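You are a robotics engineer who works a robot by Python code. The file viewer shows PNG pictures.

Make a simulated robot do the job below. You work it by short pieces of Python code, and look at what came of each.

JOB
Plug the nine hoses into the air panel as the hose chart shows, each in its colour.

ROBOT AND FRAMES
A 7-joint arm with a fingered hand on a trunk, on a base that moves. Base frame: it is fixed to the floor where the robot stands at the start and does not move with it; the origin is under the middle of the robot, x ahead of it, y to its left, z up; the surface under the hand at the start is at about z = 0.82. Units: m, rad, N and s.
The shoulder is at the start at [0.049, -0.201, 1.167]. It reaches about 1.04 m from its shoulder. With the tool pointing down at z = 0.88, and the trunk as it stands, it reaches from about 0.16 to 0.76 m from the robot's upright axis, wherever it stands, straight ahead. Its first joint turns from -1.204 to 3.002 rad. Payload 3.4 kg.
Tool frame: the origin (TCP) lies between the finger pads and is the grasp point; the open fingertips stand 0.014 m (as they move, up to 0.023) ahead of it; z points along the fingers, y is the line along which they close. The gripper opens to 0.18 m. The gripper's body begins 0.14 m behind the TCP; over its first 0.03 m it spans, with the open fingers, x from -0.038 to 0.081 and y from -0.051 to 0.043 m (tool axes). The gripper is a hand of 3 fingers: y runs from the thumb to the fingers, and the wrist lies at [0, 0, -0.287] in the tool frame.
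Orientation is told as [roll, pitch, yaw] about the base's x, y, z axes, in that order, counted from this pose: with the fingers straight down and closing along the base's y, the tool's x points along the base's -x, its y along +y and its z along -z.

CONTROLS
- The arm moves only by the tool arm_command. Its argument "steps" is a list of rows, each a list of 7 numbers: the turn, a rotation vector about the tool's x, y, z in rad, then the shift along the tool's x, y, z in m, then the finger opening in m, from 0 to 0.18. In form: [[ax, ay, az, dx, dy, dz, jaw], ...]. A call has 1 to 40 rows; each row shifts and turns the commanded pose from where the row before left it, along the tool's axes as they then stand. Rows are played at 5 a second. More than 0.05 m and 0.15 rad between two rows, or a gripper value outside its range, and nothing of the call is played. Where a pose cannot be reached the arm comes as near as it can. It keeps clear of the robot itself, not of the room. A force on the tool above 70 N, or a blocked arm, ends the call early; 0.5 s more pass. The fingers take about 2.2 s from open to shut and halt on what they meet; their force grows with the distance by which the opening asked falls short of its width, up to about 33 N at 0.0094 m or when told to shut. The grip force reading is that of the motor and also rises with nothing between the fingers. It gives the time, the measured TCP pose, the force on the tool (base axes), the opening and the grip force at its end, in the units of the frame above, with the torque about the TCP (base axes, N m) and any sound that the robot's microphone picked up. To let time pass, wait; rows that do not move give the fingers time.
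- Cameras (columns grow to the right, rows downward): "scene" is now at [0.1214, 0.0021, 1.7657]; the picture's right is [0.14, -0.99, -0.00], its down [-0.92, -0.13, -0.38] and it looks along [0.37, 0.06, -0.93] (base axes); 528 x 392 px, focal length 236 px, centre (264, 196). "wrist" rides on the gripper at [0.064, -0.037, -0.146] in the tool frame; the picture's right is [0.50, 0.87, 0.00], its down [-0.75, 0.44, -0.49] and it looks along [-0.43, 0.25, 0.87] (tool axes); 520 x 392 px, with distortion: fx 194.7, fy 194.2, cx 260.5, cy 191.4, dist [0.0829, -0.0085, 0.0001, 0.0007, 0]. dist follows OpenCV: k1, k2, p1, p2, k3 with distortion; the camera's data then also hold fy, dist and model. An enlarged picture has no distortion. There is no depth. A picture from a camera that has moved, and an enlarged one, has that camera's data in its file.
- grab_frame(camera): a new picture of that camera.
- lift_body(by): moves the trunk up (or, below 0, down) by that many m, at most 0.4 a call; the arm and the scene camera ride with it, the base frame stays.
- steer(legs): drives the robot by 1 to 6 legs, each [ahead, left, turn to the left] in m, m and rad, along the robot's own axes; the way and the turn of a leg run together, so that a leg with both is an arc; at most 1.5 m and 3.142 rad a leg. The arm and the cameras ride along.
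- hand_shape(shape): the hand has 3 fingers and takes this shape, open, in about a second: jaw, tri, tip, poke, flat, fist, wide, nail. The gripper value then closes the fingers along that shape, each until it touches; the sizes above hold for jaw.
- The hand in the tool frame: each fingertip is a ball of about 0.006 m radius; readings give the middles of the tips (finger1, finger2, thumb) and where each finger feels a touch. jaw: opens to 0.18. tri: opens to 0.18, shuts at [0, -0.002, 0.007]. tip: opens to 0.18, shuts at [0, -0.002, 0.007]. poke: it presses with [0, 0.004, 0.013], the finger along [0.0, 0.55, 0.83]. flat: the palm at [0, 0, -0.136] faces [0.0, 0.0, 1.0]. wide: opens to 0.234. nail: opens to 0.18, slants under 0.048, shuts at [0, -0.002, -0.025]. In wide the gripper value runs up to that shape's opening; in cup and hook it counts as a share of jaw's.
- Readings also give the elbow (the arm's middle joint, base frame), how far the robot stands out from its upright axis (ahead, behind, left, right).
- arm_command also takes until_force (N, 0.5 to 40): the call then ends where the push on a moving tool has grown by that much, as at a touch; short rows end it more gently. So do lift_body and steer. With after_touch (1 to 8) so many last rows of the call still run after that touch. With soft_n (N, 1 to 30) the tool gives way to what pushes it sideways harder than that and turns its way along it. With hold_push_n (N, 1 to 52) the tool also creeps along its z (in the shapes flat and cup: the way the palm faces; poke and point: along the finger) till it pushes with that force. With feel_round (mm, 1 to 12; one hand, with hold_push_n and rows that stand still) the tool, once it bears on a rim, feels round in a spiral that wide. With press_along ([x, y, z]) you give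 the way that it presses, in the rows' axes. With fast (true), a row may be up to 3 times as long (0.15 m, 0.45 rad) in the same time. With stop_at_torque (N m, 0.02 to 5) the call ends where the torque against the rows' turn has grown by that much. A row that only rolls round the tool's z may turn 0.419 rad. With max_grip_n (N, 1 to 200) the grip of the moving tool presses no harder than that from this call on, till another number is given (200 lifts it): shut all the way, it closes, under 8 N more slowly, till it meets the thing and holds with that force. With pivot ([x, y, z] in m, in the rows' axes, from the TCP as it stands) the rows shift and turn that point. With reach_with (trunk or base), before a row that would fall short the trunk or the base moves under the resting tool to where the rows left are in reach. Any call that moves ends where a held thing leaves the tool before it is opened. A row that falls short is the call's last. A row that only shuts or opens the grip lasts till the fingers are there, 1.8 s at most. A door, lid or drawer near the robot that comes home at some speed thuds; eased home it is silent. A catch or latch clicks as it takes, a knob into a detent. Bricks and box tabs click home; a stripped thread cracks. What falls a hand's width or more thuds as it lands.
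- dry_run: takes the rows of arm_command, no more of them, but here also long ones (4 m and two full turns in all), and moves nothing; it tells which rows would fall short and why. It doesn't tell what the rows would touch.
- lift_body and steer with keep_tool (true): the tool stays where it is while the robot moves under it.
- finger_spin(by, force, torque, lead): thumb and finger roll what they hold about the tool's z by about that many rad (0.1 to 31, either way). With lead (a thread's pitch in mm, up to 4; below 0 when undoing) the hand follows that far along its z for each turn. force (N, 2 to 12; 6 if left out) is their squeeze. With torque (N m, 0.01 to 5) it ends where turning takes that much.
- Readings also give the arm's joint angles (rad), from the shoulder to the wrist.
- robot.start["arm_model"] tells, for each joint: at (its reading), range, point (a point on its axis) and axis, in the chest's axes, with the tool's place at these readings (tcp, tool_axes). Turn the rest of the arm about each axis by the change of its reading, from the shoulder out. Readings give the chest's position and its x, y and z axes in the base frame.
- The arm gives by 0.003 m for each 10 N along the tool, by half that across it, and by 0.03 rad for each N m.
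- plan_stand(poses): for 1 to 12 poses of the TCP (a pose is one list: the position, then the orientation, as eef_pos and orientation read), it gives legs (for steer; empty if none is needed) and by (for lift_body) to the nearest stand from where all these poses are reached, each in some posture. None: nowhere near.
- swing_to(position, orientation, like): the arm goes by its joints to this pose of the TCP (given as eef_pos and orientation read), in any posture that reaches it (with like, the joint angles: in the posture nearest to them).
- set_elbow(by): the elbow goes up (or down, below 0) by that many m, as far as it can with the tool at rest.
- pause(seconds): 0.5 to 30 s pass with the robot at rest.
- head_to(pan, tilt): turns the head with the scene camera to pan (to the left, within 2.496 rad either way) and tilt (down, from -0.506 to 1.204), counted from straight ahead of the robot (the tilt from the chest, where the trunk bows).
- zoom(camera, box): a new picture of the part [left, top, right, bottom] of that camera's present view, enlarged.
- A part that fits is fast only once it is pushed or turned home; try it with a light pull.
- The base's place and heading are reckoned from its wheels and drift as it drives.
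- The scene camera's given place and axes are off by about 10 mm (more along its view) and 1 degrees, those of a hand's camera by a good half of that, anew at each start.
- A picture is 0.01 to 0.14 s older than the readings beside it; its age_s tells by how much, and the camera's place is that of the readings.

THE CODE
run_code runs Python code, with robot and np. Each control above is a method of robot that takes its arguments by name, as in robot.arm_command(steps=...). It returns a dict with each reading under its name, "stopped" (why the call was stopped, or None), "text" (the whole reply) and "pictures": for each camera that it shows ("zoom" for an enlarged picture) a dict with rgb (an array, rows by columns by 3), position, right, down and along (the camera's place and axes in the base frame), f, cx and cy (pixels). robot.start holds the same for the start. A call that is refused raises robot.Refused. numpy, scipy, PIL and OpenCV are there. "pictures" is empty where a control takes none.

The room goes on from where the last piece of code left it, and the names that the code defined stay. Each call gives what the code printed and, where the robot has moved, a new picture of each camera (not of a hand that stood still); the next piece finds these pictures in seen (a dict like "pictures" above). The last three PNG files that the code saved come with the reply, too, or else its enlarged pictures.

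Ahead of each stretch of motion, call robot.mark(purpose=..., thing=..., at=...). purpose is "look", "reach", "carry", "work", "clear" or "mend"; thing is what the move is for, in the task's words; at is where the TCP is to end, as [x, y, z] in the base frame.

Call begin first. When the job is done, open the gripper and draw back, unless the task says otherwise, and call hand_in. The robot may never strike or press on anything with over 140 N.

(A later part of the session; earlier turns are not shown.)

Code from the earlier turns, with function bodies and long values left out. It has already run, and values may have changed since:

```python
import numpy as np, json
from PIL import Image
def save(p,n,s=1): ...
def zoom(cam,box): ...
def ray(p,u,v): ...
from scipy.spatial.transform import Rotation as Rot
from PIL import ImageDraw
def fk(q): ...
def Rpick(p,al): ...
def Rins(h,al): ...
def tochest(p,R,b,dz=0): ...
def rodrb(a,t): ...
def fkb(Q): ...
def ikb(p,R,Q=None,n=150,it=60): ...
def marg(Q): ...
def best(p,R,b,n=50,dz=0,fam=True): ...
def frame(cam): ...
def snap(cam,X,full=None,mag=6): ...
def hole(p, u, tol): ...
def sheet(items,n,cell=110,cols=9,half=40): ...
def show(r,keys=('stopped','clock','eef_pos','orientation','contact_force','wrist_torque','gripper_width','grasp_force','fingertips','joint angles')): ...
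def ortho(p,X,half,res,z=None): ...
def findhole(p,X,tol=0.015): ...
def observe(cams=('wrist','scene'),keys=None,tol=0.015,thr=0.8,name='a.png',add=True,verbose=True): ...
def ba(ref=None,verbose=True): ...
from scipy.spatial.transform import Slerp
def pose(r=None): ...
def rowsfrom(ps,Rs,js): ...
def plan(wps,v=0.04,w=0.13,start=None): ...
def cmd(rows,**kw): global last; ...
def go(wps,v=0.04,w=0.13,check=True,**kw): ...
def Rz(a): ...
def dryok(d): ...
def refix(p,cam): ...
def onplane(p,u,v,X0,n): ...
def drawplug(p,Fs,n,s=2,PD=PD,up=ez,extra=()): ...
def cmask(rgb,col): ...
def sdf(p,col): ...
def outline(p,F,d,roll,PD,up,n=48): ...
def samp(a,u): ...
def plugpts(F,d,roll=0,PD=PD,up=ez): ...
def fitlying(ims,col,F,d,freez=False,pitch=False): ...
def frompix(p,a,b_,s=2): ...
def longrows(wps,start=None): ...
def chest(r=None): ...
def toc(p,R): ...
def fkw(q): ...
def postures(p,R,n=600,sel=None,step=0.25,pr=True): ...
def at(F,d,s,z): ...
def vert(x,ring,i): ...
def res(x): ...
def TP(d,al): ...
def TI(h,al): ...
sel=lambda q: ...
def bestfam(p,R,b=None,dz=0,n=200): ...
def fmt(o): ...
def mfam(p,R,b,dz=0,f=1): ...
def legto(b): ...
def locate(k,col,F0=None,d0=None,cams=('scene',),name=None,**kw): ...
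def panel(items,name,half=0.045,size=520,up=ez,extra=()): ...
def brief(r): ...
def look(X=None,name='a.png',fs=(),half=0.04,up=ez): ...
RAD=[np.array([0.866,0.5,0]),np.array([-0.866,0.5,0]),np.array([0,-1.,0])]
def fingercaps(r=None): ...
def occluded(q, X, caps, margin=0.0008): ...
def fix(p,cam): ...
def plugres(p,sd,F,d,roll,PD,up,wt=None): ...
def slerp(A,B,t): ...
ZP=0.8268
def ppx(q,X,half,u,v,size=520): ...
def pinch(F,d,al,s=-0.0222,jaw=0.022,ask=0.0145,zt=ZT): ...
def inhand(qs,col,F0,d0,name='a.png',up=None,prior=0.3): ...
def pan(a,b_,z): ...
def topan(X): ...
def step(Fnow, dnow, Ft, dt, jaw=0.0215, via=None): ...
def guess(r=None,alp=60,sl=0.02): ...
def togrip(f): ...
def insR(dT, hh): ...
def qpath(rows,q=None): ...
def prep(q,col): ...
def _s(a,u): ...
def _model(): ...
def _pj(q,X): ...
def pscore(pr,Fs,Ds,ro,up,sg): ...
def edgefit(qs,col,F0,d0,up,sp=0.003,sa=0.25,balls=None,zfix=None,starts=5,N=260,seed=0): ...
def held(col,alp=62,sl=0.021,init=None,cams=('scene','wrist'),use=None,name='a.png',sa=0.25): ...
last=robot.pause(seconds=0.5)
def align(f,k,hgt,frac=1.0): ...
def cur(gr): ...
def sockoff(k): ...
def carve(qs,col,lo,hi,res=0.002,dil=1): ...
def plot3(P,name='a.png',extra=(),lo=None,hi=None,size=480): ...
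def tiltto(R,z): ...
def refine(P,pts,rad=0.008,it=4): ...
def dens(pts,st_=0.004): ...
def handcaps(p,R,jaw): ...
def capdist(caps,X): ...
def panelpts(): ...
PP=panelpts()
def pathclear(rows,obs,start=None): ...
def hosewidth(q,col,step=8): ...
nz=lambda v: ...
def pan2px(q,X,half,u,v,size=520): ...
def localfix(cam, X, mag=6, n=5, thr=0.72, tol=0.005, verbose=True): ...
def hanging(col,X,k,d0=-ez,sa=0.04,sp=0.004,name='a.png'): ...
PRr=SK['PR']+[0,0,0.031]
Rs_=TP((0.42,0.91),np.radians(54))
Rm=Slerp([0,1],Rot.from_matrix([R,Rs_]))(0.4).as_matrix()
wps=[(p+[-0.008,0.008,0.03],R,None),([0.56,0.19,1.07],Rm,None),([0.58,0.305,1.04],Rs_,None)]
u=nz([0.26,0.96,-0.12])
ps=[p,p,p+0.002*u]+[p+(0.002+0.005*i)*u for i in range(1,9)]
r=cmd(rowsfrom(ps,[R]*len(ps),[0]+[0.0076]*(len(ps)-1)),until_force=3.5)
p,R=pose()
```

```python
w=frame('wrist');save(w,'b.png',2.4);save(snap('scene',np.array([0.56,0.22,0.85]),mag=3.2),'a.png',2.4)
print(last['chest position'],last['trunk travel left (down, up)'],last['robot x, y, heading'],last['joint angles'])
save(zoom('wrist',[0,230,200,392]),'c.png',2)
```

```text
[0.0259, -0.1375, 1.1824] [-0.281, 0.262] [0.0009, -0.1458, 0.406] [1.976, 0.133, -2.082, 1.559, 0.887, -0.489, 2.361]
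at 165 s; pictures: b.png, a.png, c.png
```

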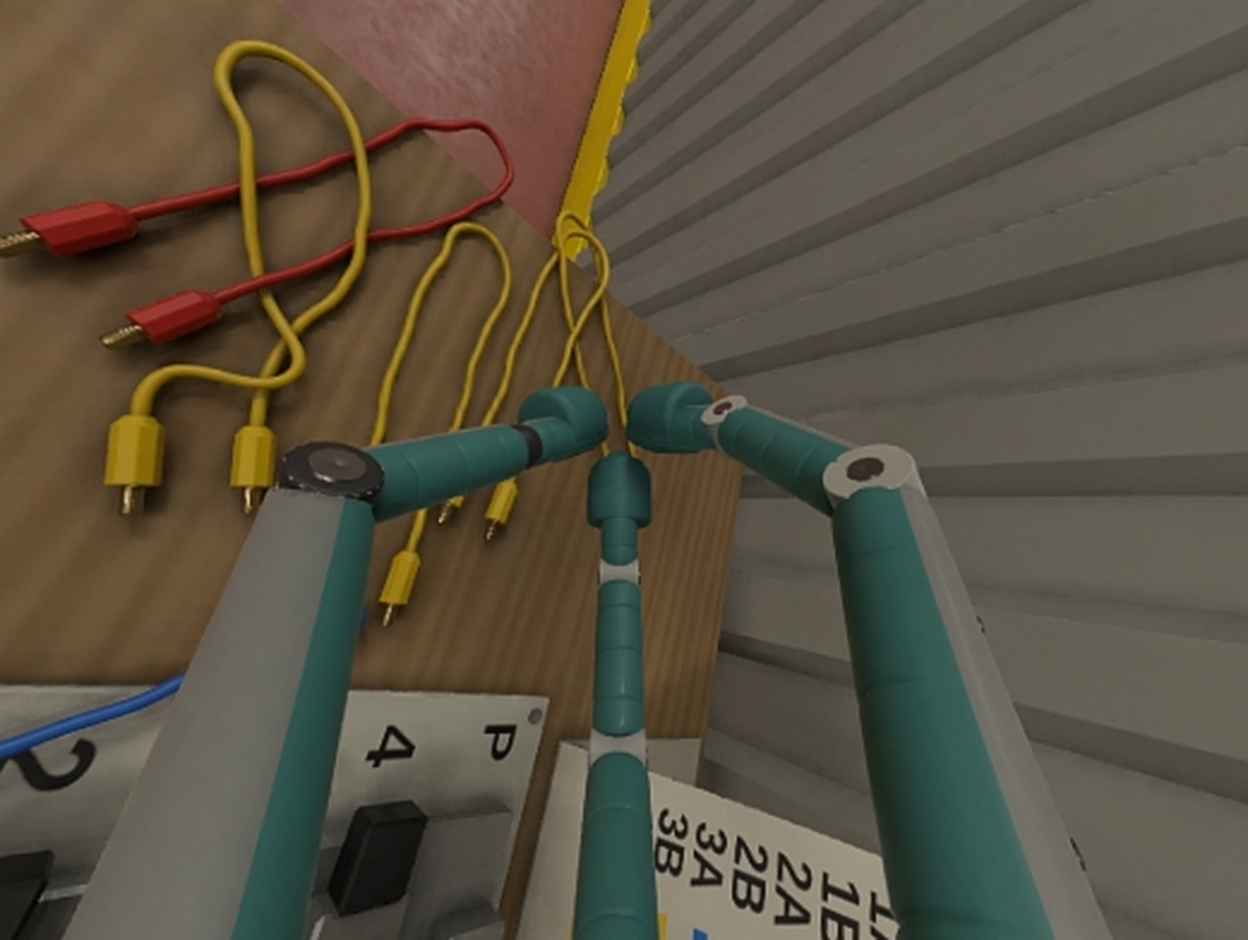

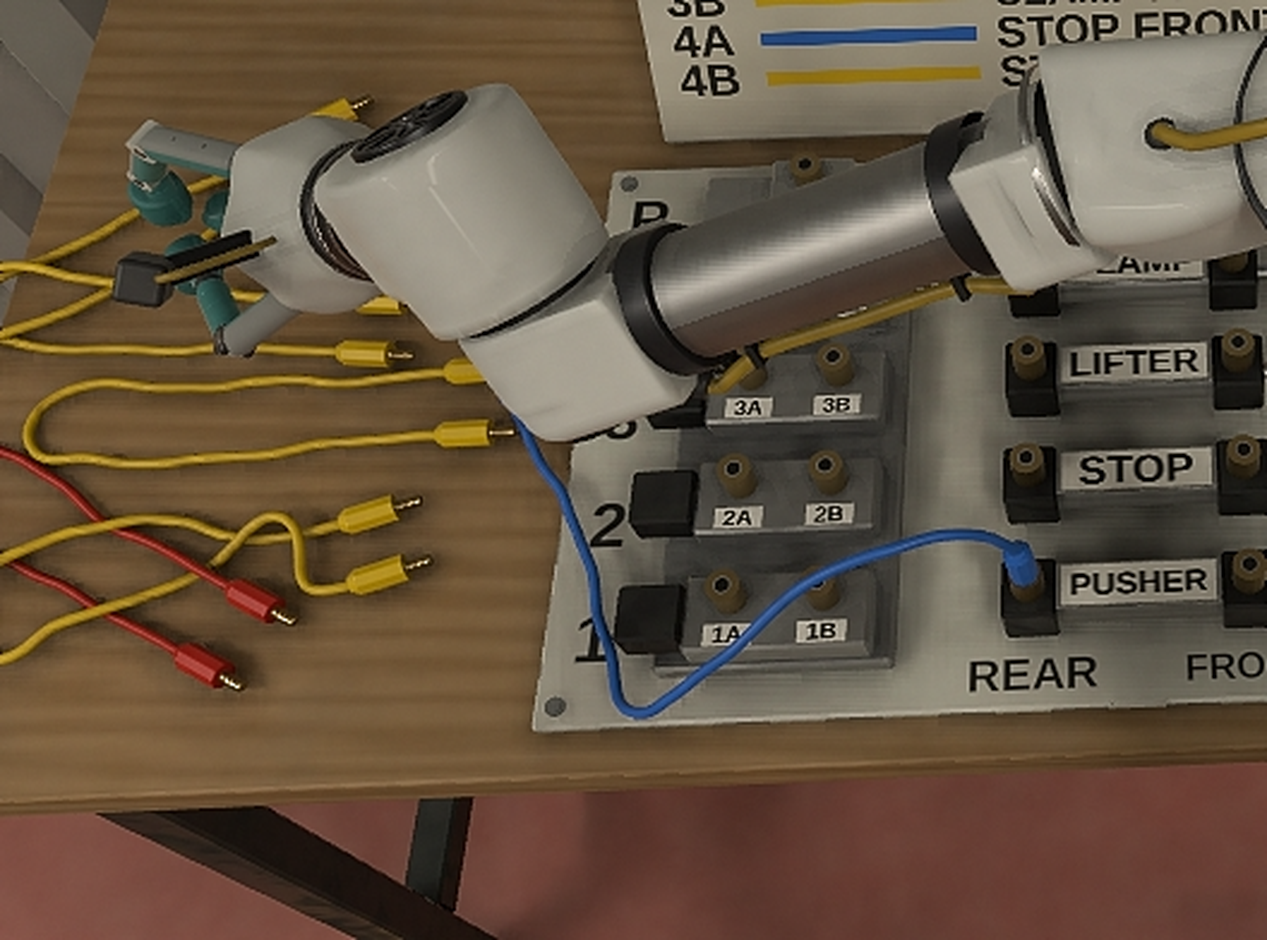

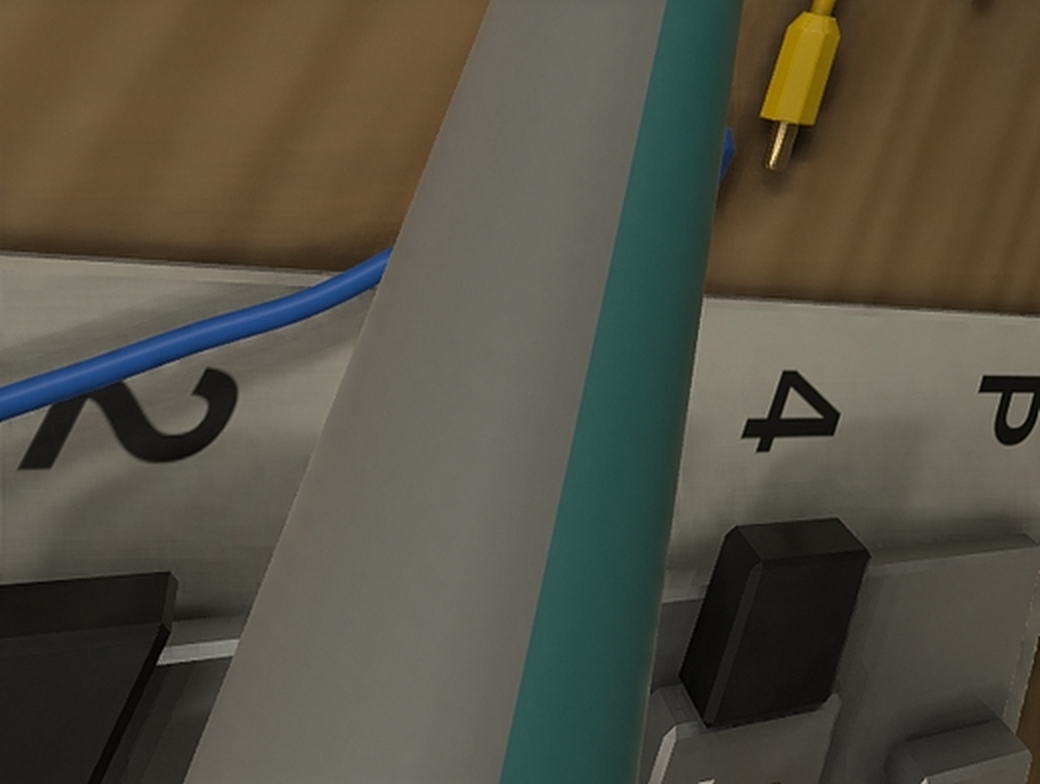

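```python
p,R=pose();Rp=TP((0.87,0.5),np.radians(48))
wps=[([0.60,0.27,0.93],Rp,0.024)]
rows=plan(wps+[([0.615,0.275,0.84],Rp,None)],0.03,0.1);print(robot.dry_run(steps=rows)['text'].split('\n')[0]);print(qpath(rows)[[2,5,-1]].round(2))
robot.mark(purpose='mend',thing='free plug of the blue hose, fallen on the table',at=[0.60,0.27,0.93])
r=go(wps,v=0.03,w=0.1);brief(r)
w=frame('wrist');save(w,'b.png',2.4);save(snap('scene',np.array([0.6,0.25,0.85]),mag=4),'a.png',2.4)
```

```text
every row is in reach
[[ 1.94  0.22 -2.06  1.76  0.74 -0.82  2.66  0.  ]
 [ 1.88  0.15 -2.08  1.78  0.74 -1.09  2.89  0.  ]
 [ 1.71  0.07 -2.17  1.61  0.62 -1.06  2.99  0.  ]]
went 7 rows; err mm [-0.1 -0.2  0.5] deg [ 0.2  0.2 -0.1] F [0.8, -0.7, 1.0] stop None q [1.672, 0.164, -1.843, 1.752, 0.661, -1.326, 2.751]
  p [0.5999, 0.2698, 0.9305] F [0.8, -0.7, 1.0] T [-0.02, -0.03, -0.02] w 0.0222 g 0.0
  tipsG [[0.2, -18.3, 7.3], [16.2, 8.6, 8.2], [-15.2, 9.7, 7.6]]
at 167 s; pictures: scene, wrist, b.png, a.png
```

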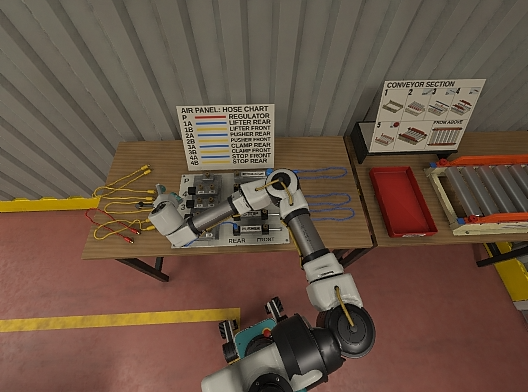

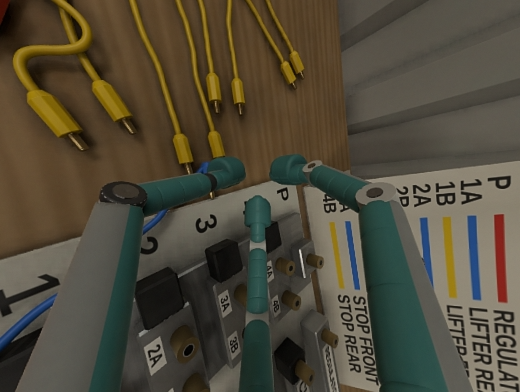

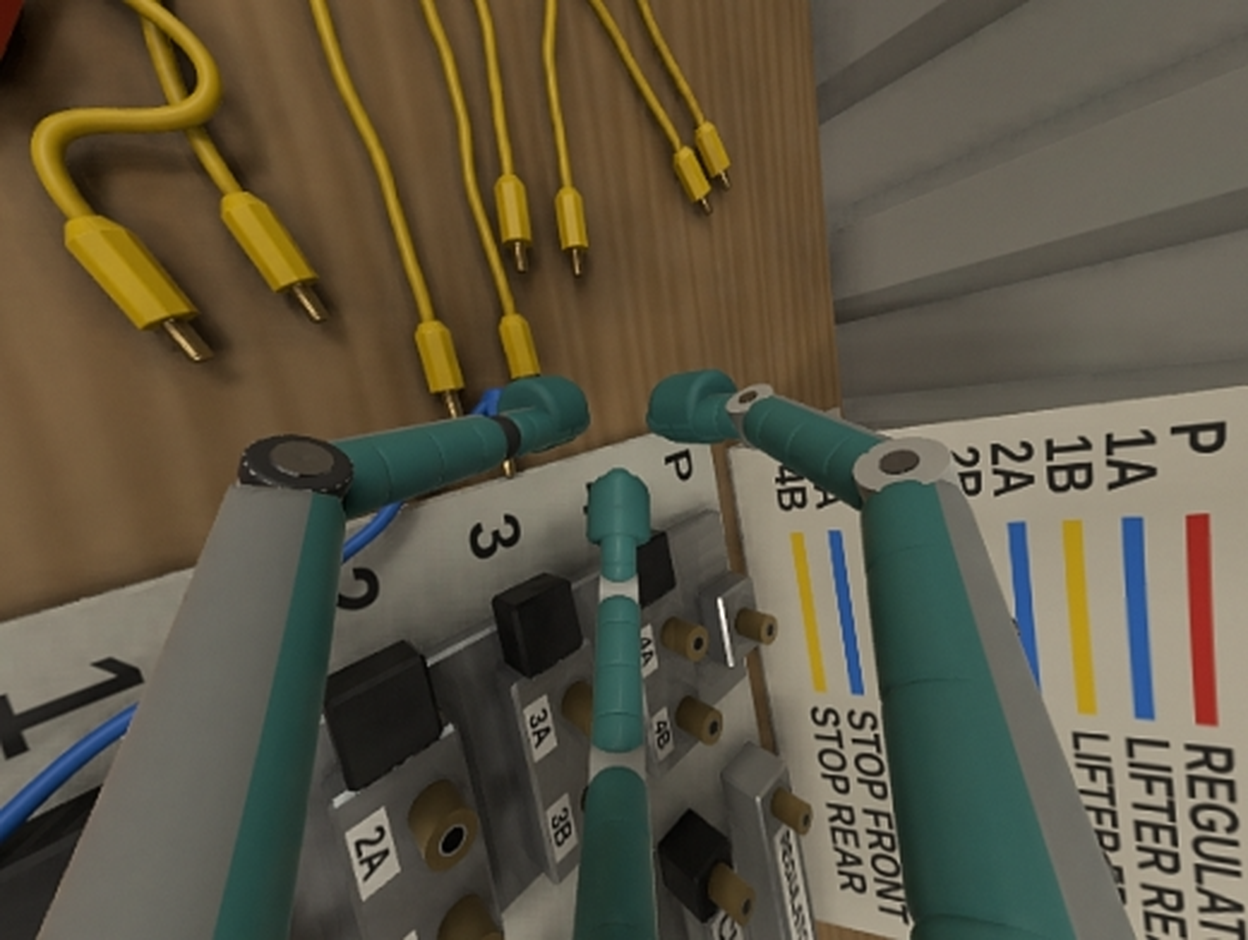

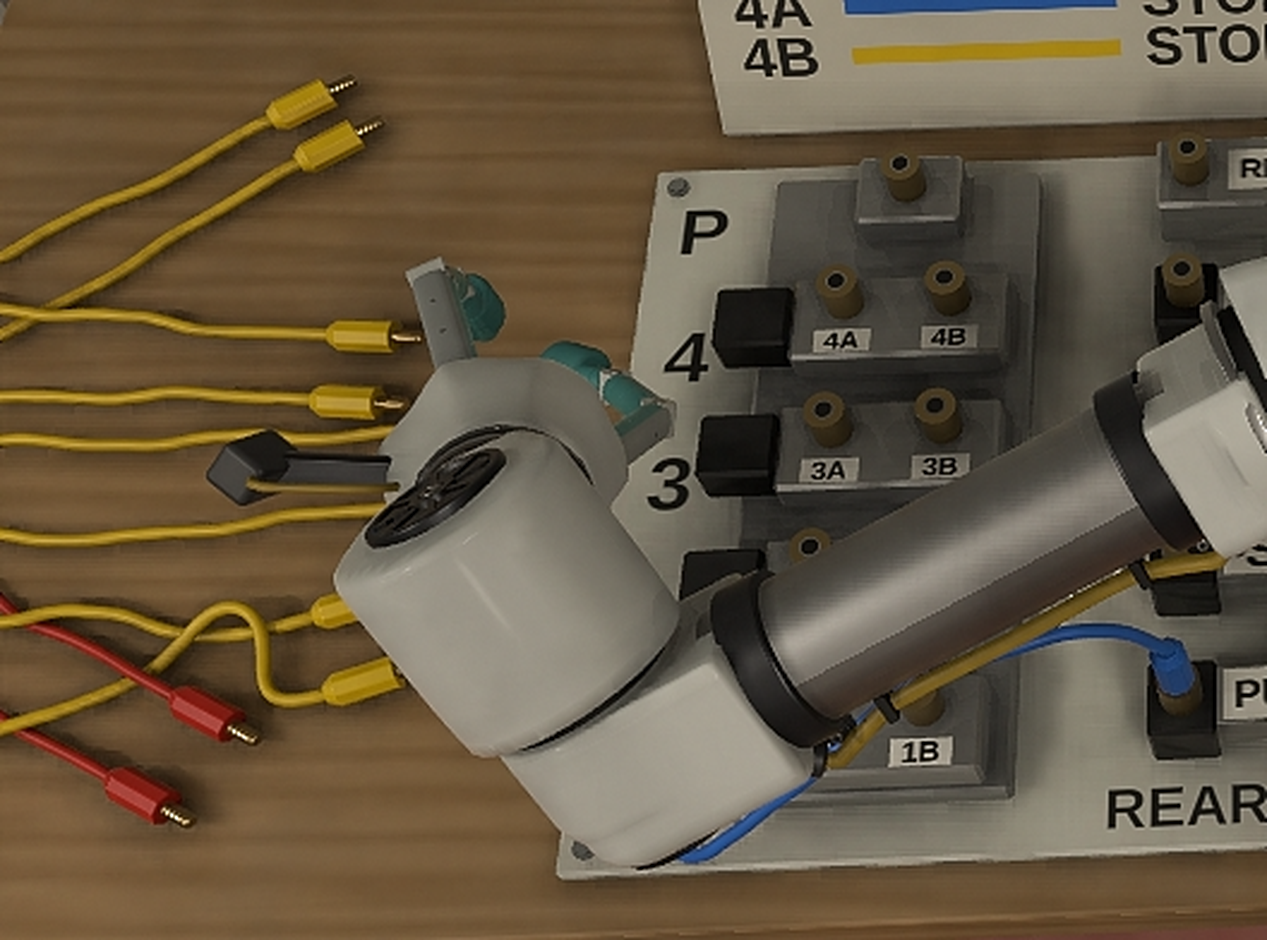

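```python
q=fix(zoom('wrist',[130,90,290,211]),'wrist');save(q,'a.png',2.4)
def topview(q,c,half,z,res=0.0003,name=None,grid=0.01):
    im,P=ortho(q,np.array([c[0],c[1],z]),half,res);im=Image.fromarray(im.astype(np.uint8));dr=ImageDraw.Draw(im);n=im.size[0]
    g=grid*2
    for x in np.arange(np.ceil((c[0]-half)/g)*g,c[0]+half,g):
        v=(P[0,0,0]-x)/res;dr.line([(0,v),(8,v)],fill='white');dr.text((10,v-5),'x%.2f'%x,fill='white')
    for y in np.arange(np.ceil((c[1]-half)/g)*g,c[1]+half,g):
        u=(P[0,0,1]-y)/res;dr.line([(u,0),(u,8)],fill='white');dr.text((u-12,10),'y%.2f'%y,fill='white')
    if name: im.save(name)
    return im
q=fix(zoom('wrist',[0,30,330,279]),'wrist');topview(q,(0.6,0.31),0.13,ZP,0.00025,'b.png')
```

```text
at 167 s; pictures: a.png, b.png
```

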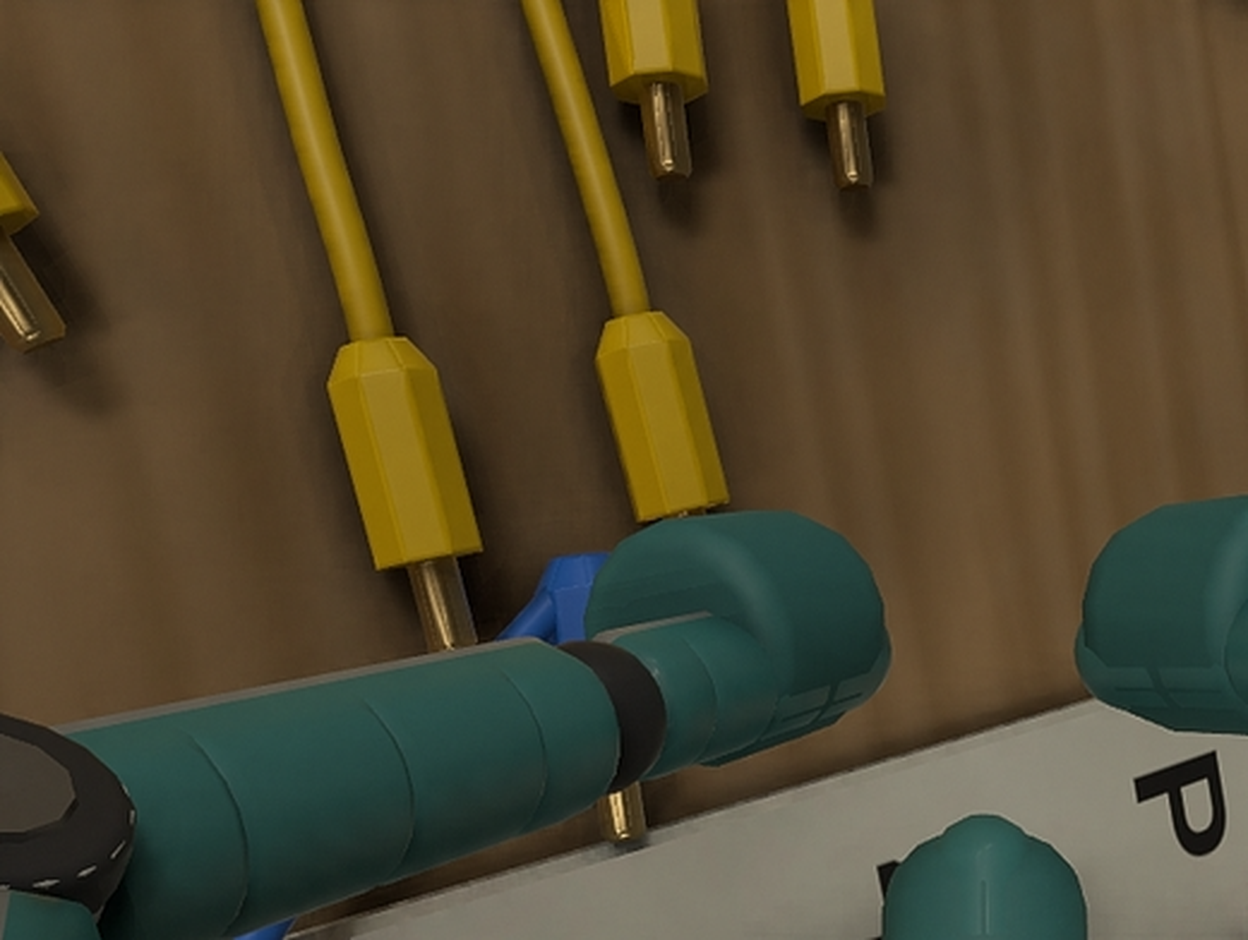

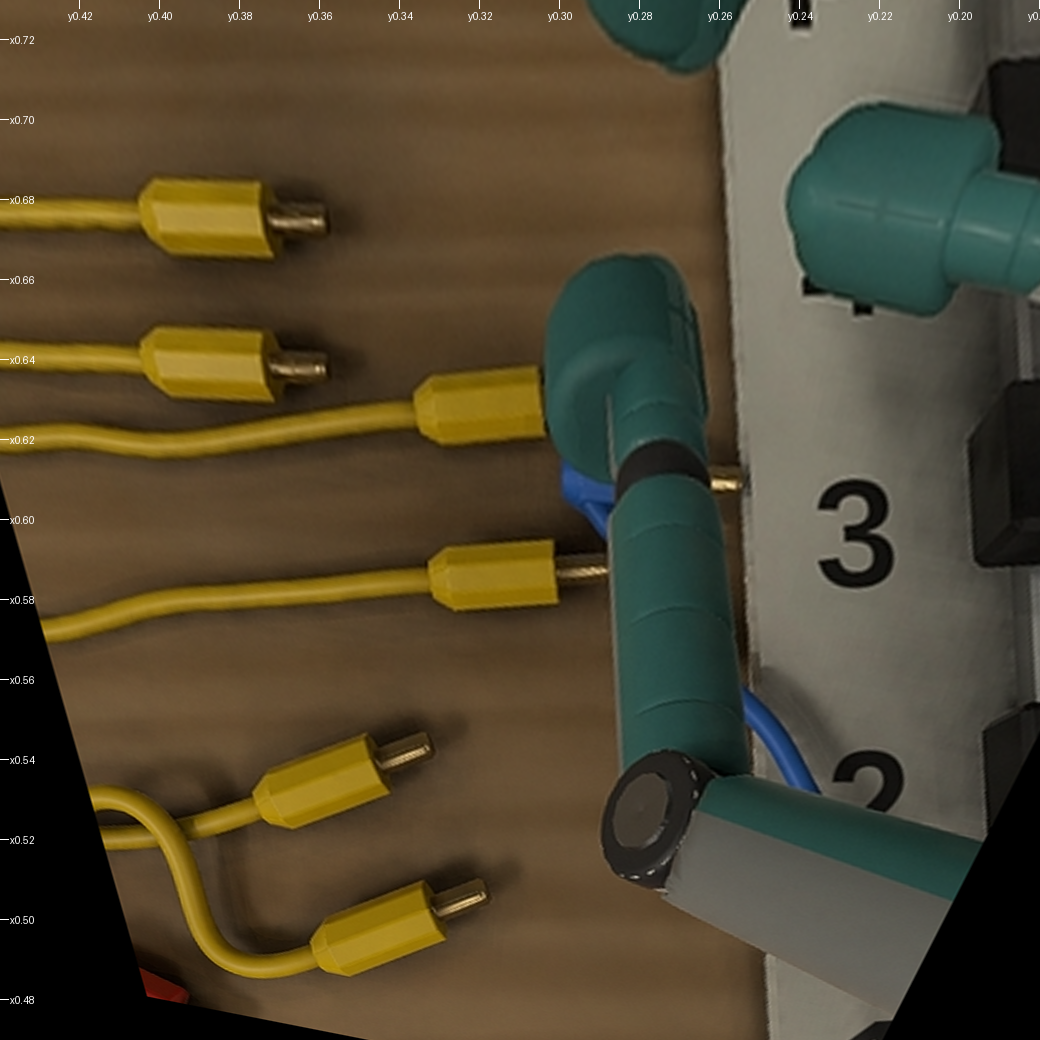

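```python
W1=[fix(zoom('wrist',b),'wrist') for b in ([0,270,87,360],[115,190,202,256],[0,150,260,346])]
for i,q in enumerate(W1[:2]):
    o=hosewidth(q,'blue',25);o=o[np.argsort(o[:,0])]
    for u,v,w_,an in o:
        if w_>20: X=q['position']+ray(q,u,v)*0.0058/an;print(i,int(u),int(v),round(w_,1),X.round(4))
S1=fix(snap('scene',np.array([0.47,0.12,0.88]),mag=5),'scene');save(S1,'a.png',2);save(W1[0],'b.png',2);save(W1[1],'c.png',2)
```

```text
0 19 372 44.5 [0.4459 0.2002 0.8597]
0 39 352 44.0 [0.4478 0.2014 0.8593]
0 61 332 44.5 [0.4509 0.2043 0.8628]
0 91 302 43.8 [0.4539 0.2064 0.8622]
0 111 282 42.2 [0.4546 0.2056 0.8563]
0 131 262 42.2 [0.4574 0.2082 0.8588]
0 150 241 41.2 [0.4591 0.209  0.8565]
0 169 223 40.8 [0.4613 0.2104 0.8564]
0 192 201 39.8 [0.4634 0.2112 0.8535]
0 212 185 38.8 [0.4654 0.212  0.8521]
0 232 169 38.0 [0.4676 0.2127 0.8506]
0 255 152 37.0 [0.47   0.213  0.8481]
0 272 133 25.5 [0.4579 0.1796 0.7453]
1 179 236 27.8 [0.5453 0.224  0.7539]
1 195 216 36.8 [0.5353 0.244  0.8393]
1 215 199 36.2 [0.5388 0.2456 0.8383]
1 235 180 36.2 [0.5423 0.2477 0.8385]
1 253 162 36.2 [0.5454 0.2499 0.8383]
1 269 142 35.8 [0.5488 0.2523 0.8366]
1 289 126 20.2 [0.5892 0.2321 0.6835]
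at 167 s; pictures: a.png, b.png, c.png
```

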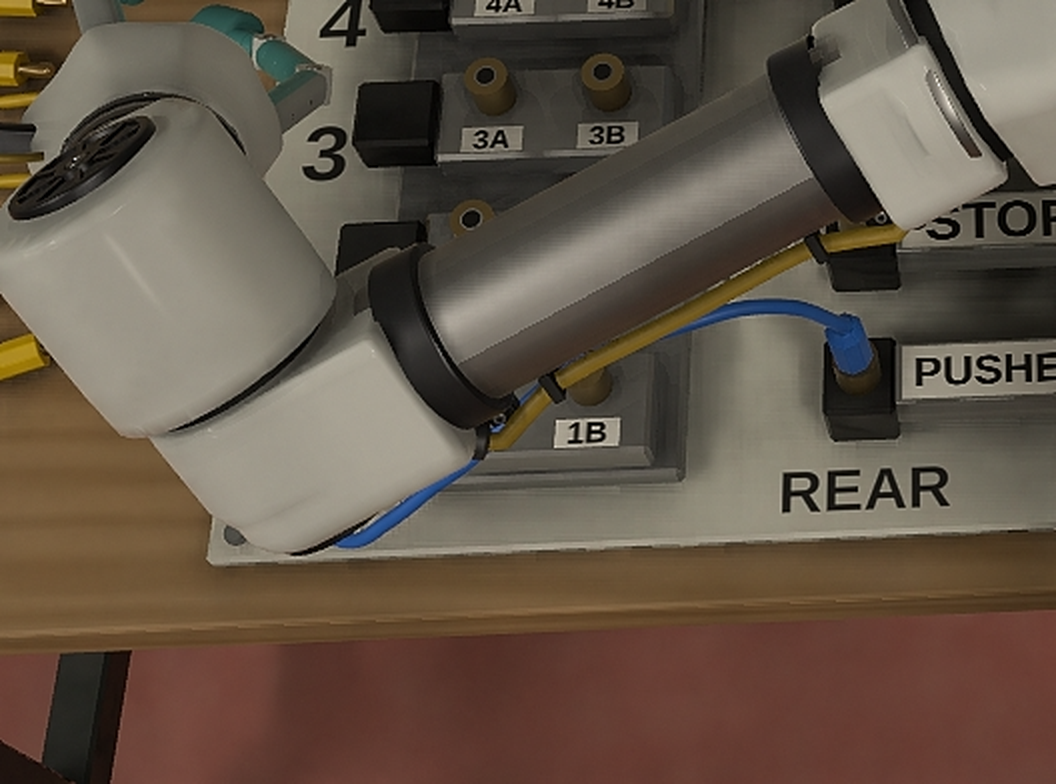

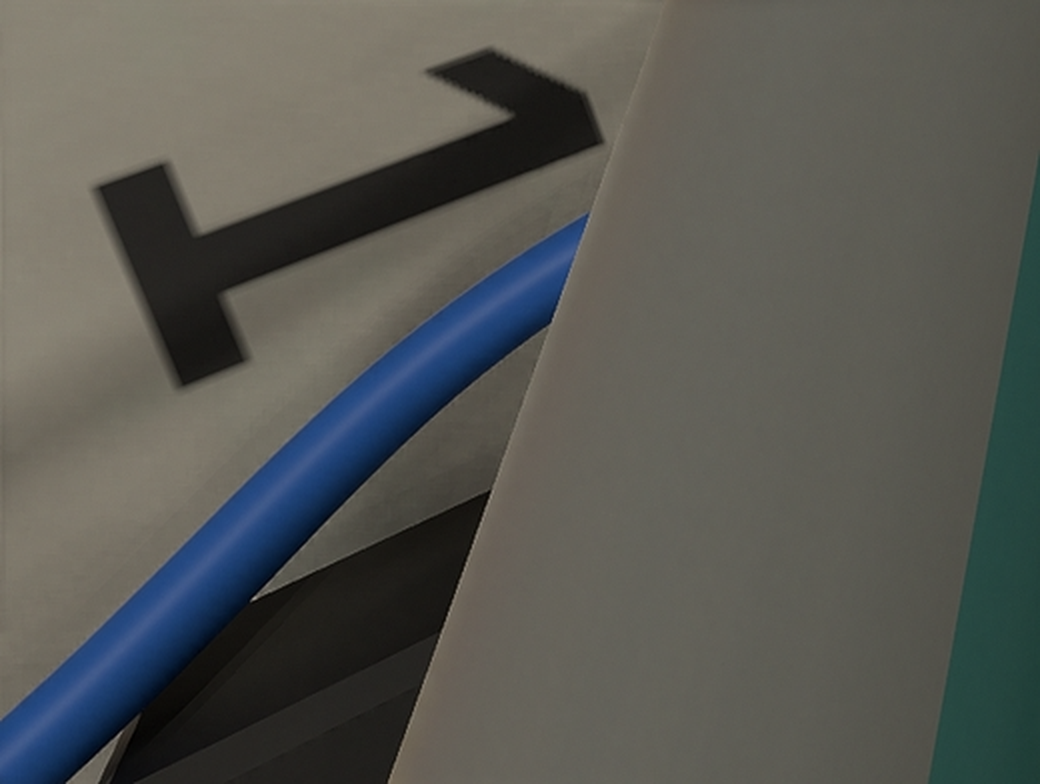

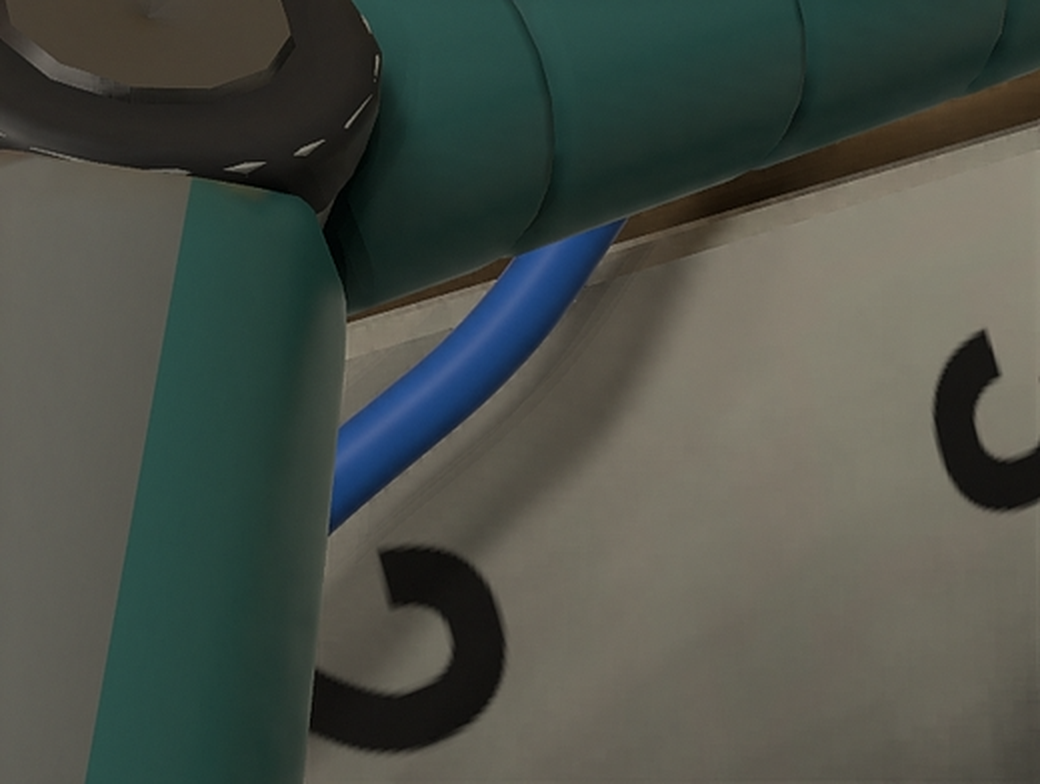

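```python
print(PP.shape,RAD)
def TPr(d,al,top):
    # pick orientation with the given finger on top (0: finger1, 2: thumb)
    R=TP(d,al)
    return R if top==0 else R@Rz(np.arctan2(RAD[0][1],RAD[0][0])-np.arctan2(RAD[top][1],RAD[top][0]))
p,R=pose();hp=np.array([[0.446,0.2002,0.860],[0.470,0.213,0.851],[0.5388,0.2456,0.8385],[0.5488,0.2523,0.8366],[0.609,0.297,0.827]])
hz=lambda x:np.array([x,np.interp(x,hp[:,0],hp[:,1]),np.interp(x,hp[:,0],hp[:,2])])
for x in (0.51,0.525,0.54):
  for hd in (20,10,0):
    for al_ in (45,55):
        d_=(np.cos(np.radians(hd)),np.sin(np.radians(hd)));out=[]
        Rr=TP(d_,np.radians(al_));T=hz(x)-0.007*Rr[:,2]+[0,0,0.002]
        cl=capdist(handcaps(T,Rr,0.018)[2::4]+handcaps(T,Rr,0.018)[3::4],PP).min()
        for top in (0,2):
            Rr=TPr(d_,np.radians(al_),top);Q=qpath(plan([(T,Rr,None)],0.03,0.12));out.append(Q[-1].round(2))
        print(x,hd,al_,'knuckle clear',round(cl*1000),out)
```

```text
(4671, 3) [array([0.866, 0.5  , 0.   ]), array([-0.866,  0.5  ,  0.   ]), array([ 0., -1.,  0.])]
0.51 20 45 knuckle clear -6 [array([ 1.48,  0.1 , -1.85,  1.87,  0.57, -1.63,  3.  ,  0.  ]), array([ 0.12, -0.4 , -0.47,  2.03, -0.34, -1.3 ,  3.  ,  0.16])]
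0.51 20 55 knuckle clear -7 [array([ 1.36,  0.08, -1.88,  1.86,  0.29, -1.72,  3.  ,  0.  ]), array([-0.  , -0.4 , -0.49,  2.04, -0.36, -1.04,  3.  ,  0.15])]
0.51 10 45 knuckle clear -7 [array([ 1.35,  0.01, -1.72,  1.76,  0.52, -1.81,  3.  ,  0.  ]), array([ 0.08, -0.4 , -0.45,  2.06, -0.36, -1.25,  3.  ,  0.21])]
0.51 10 55 knuckle clear -4 [array([ 1.26, -0.01, -1.78,  1.73,  0.27, -1.87,  3.  ,  0.  ]), array([-0.04, -0.4 , -0.47,  2.06, -0.37, -0.99,  3.  ,  0.19])]
0.51 0 45 knuckle clear -6 [array([ 1.24, -0.09, -1.61,  1.61,  0.43, -1.95,  3.  ,  0.  ]), array([ 0.05, -0.4 , -0.43,  2.08, -0.37, -1.22,  3.  ,  0.25])]
0.51 0 55 knuckle clear 0 [array([ 1.18, -0.12, -1.68,  1.57,  0.23, -1.99,  3.  ,  0.  ]), array([-0.07, -0.4 , -0.45,  2.08, -0.38, -0.94,  3.  ,  0.24])]
0.525 20 45 knuckle clear -7 [array([ 1.51,  0.09, -1.88,  1.83,  0.59, -1.57,  3.  ,  0.  ]), array([ 0.17, -0.4 , -0.44,  1.98, -0.31, -1.29,  3.  ,  0.16])]
0.525 20 55 knuckle clear -8 [array([ 1.38,  0.08, -1.89,  1.82,  0.31, -1.67,  3.  ,  0.  ]), array([ 0.04, -0.4 , -0.46,  2.  , -0.34, -1.03,  3.  ,  0.15])]
0.525 10 45 knuckle clear -6 [array([ 1.38,  0.01, -1.74,  1.71,  0.54, -1.76,  3.  ,  0.  ]), array([ 0.13, -0.4 , -0.42,  2.01, -0.33, -1.25,  3.  ,  0.21])]
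0.525 10 55 knuckle clear -7 [array([ 1.29, -0.01, -1.79,  1.69,  0.29, -1.83,  3.  ,  0.  ]), array([ 0.01, -0.4 , -0.44,  2.02, -0.35, -0.99,  3.  ,  0.19])]
0.525 0 45 knuckle clear -7 [array([ 1.27, -0.09, -1.63,  1.56,  0.47, -1.9 ,  3.  ,  0.  ]), array([ 0.1 , -0.4 , -0.4 ,  2.03, -0.34, -1.21,  3.  ,  0.25])]
0.525 0 55 knuckle clear -4 [array([ 1.2 , -0.12, -1.69,  1.52,  0.25, -1.94,  3.  ,  0.  ]), array([-0.02, -0.4 , -0.42,  2.03, -0.35, -0.94,  3.  ,  0.24])]
0.54 20 45 knuckle clear -2 [array([ 1.54,  0.08, -1.9 ,  1.78,  0.61, -1.52,  3.  ,  0.  ]), array([ 0.21, -0.4 , -0.41,  1.93, -0.28, -1.28,  3.  ,  0.16])]
0.54 20 55 knuckle clear -8 [array([ 1.4 ,  0.08, -1.9 ,  1.78,  0.32, -1.62,  3.  ,  0.  ]), array([ 0.09, -0.4 , -0.44,  1.95, -0.31, -1.03,  3.  ,  0.15])]
0.54 10 45 knuckle clear -7 [array([ 1.41,  0.  , -1.77,  1.66,  0.57, -1.7 ,  3.  ,  0.  ]), array([ 0.17, -0.4 , -0.39,  1.96, -0.3 , -1.24,  3.  ,  0.21])]
0.54 10 55 knuckle clear -8 [array([ 1.31, -0.02, -1.8 ,  1.64,  0.31, -1.78,  3.  ,  0.  ]), array([ 0.06, -0.4 , -0.41,  1.97, -0.32, -0.98,  3.  ,  0.2 ])]
0.54 0 45 knuckle clear -3 [array([ 1.3 , -0.09, -1.65,  1.51,  0.5 , -1.85,  3.  ,  0.  ]), array([ 0.14, -0.4 , -0.37,  1.98, -0.31, -1.2 ,  3.  ,  0.25])]
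0.54 0 55 knuckle clear -8 [array([ 1.22, -0.13, -1.7 ,  1.47,  0.27, -1.89,  3.  ,  0.  ]), array([ 0.03, -0.4 , -0.39,  1.99, -0.33, -0.93,  3.  ,  0.24])]
at 167 s; pictures: none, as the robot has not moved
```

```python
res=[]
for x in np.arange(0.47,0.561,0.01):
  X=hz(x);t=nz(hz(x+0.01)-hz(x-0.01))
  for hd in (-10,0,10,20,30):
    for al_ in (30,35,40,45,50,55):
      for ro in (-30,-15,0,15,30):
        d_=(np.cos(np.radians(hd)),np.sin(np.radians(hd)))
        Rr=TP(d_,np.radians(al_))@Rz(np.radians(ro));T=X-0.007*Rr[:,2]
        caps=handcaps(T,Rr,0.016);cl=capdist(caps[2:12:4]+caps[3:12:4],PP).min()
        low=min(c[0][2] for c in caps[0:12:4])-0.825-0.008
        th=np.degrees(np.arccos(t@Rr[:,2]))
        # hose behind the ring must pass between the fingers
        hb=np.array([hz(x-s) if x-s>0.446 else hz(0.446) for s in (0.02,0.03,0.04,0.05)]);hc=capdist(caps[0:12:4]+caps[2:12:4],hb).min()
        if cl>0.002 and low>-0.001 and th<56: res.append((round(th),round(x,3),hd,al_,ro,round(cl*1000),round(low*1000,1),round(hc*1000)))
res.sort();print(len(res))
for a_ in res[:40]: print(a_)
```

```text
362
(21, np.float64(0.47), 30, 55, 15, 7, np.float64(9.9), 15)
(21, np.float64(0.47), 30, 55, 30, 17, np.float64(8.1), 14)
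(22, np.float64(0.47), 20, 55, 0, 4, np.float64(12.3), 14)
(22, np.float64(0.47), 20, 55, 15, 14, np.float64(9.9), 13)
(22, np.float64(0.47), 20, 55, 30, 22, np.float64(8.1), 12)
(26, np.float64(0.47), 10, 55, 0, 10, np.float64(12.3), 10)
(26, np.float64(0.47), 10, 55, 15, 19, np.float64(9.9), 10)
(26, np.float64(0.47), 10, 55, 30, 23, np.float64(8.1), 11)
(26, np.float64(0.47), 30, 50, 15, 4, np.float64(10.4), 14)
(26, np.float64(0.47), 30, 50, 30, 14, np.float64(8.7), 13)
(26, np.float64(0.48), 20, 55, 15, 11, np.float64(8.1), 12)
(26, np.float64(0.48), 20, 55, 30, 19, np.float64(6.3), 11)
(26, np.float64(0.48), 30, 55, 15, 4, np.float64(8.1), 14)
(26, np.float64(0.48), 30, 55, 30, 14, np.float64(6.3), 13)
(26, np.float64(0.49), 20, 55, 15, 9, np.float64(6.3), 11)
(26, np.float64(0.49), 20, 55, 30, 17, np.float64(4.4), 9)
(26, np.float64(0.49), 30, 55, 30, 11, np.float64(4.4), 12)
(26, np.float64(0.5), 20, 55, 15, 6, np.float64(4.4), 11)
(26, np.float64(0.5), 20, 55, 30, 16, np.float64(2.6), 9)
(26, np.float64(0.5), 30, 55, 30, 9, np.float64(2.6), 12)
(26, np.float64(0.51), 20, 55, 15, 3, np.float64(2.6), 11)
(26, np.float64(0.51), 20, 55, 30, 14, np.float64(0.8), 9)
(26, np.float64(0.51), 30, 55, -30, 2, np.float64(0.8), 9)
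(26, np.float64(0.51), 30, 55, 30, 6, np.float64(0.8), 12)
(27, np.float64(0.47), 20, 50, 15, 12, np.float64(10.4), 11)
(27, np.float64(0.47), 20, 50, 30, 19, np.float64(8.7), 10)
(29, np.float64(0.48), 10, 55, 0, 6, np.float64(10.4), 10)
(29, np.float64(0.48), 10, 55, 15, 14, np.float64(8.1), 9)
(29, np.float64(0.48), 10, 55, 30, 21, np.float64(6.3), 9)
(29, np.float64(0.49), 10, 55, 0, 3, np.float64(8.6), 9)
(29, np.float64(0.49), 10, 55, 15, 12, np.float64(6.3), 8)
(29, np.float64(0.49), 10, 55, 30, 19, np.float64(4.4), 7)
(29, np.float64(0.5), 10, 55, 15, 10, np.float64(4.4), 8)
(29, np.float64(0.5), 10, 55, 30, 17, np.float64(2.6), 7)
(29, np.float64(0.51), 10, 55, 15, 8, np.float64(2.6), 8)
(29, np.float64(0.51), 10, 55, 30, 16, np.float64(0.8), 7)
(29, np.float64(0.52), 10, 55, 15, 6, np.float64(0.8), 8)
(30, np.float64(0.47), 10, 50, 0, 8, np.float64(12.6), 9)
(30, np.float64(0.47), 10, 50, 15, 16, np.float64(10.4), 9)
(30, np.float64(0.47), 10, 50, 30, 23, np.float64(8.7), 9)
at 167 s; pictures: none, as the robot has not moved
```

```python
for x,hd,al_,ro in ((0.49,20,55,15),(0.48,25,55,15),(0.48,20,50,15),(0.47,20,55,0),(0.49,30,55,30)):
    d_=(np.cos(np.radians(hd)),np.sin(np.radians(hd)));Rr=TP(d_,np.radians(al_))@Rz(np.radians(ro));T=hz(x)-0.007*Rr[:,2]
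    rows=plan([(T+[0,0,0.05],Rr,None),(T,Rr,None)],0.03,0.1);print(x,hd,al_,ro,robot.dry_run(steps=rows)['text'].split('\n')[0][:300],qpath(rows)[-1].round(2))
print(last['elbow'],last['chest position'],last['stands out'])
```

```text
0.49 20 55 15 every row is in reach [ 1.09  0.08 -1.65  1.87  0.04 -1.82  3.    0.  ]
0.48 25 55 15 every row is in reach [ 1.12  0.14 -1.7   1.95  0.05 -1.78  3.    0.  ]
0.48 20 50 15 every row is in reach [ 1.11  0.08 -1.62  1.91  0.15 -1.86  3.    0.  ]
0.47 20 55 0 every row is in reach [ 1.3   0.08 -1.86  1.96  0.24 -1.85  3.    0.  ]
0.49 30 55 30 every row is in reach [ 0.94  0.17 -1.52  1.94 -0.09 -1.67  3.    0.  ]
[0.4843, -0.1916, 1.1707] [0.0275, -0.1361, 1.1754] [0.74, 0.288, 0.264, 0.298]
at 167 s; pictures: scene, wrist
```

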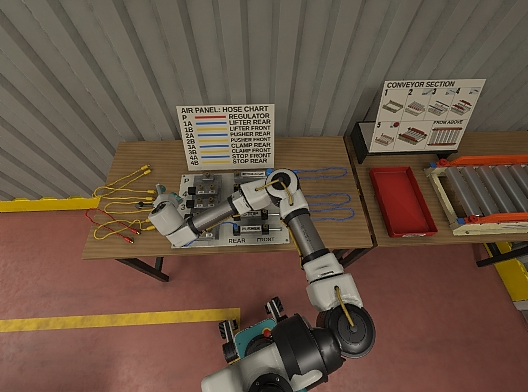

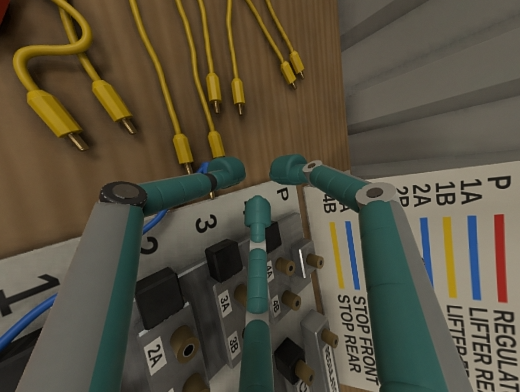

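```python
Rr=TP((np.cos(np.radians(20)),np.sin(np.radians(20))),np.radians(53))@Rz(np.radians(10));T=hz(0.48)-0.007*Rr[:,2]
robot.mark(purpose='mend',thing='blue hose near its free end',at=T.tolist())
r=go([(T+[0.03,0.015,0.07],Rr,0.02),(T+[0,0,0.04],Rr,0.02)],v=0.025,w=0.1);brief(r);print(r['elbow'])
w=frame('wrist');save(w,'b.png',2.4);save(snap('scene',np.array([0.5,0.2,0.85]),mag=4),'a.png',2)
```

```text
went 6 rows; err mm [-2.9  0.4  1.4] deg [-0.2  0.1  0.1] F [-0.5, 0.0, -0.6] stop None q [1.141, 0.051, -1.58, 1.963, 0.124, -1.953, 2.878]
  p [0.4718, 0.2162, 0.8948] F [-0.5, 0.0, -0.6] T [0.01, -0.02, -0.01] w 0.02 g 0.0
  tipsG [[-0.0, -15.5, 6.8], [13.9, 7.7, 7.4], [-13.2, 8.5, 6.4]]
[0.4243, -0.1695, 0.9749]
at 169 s; pictures: scene, wrist, b.png, a.png
```

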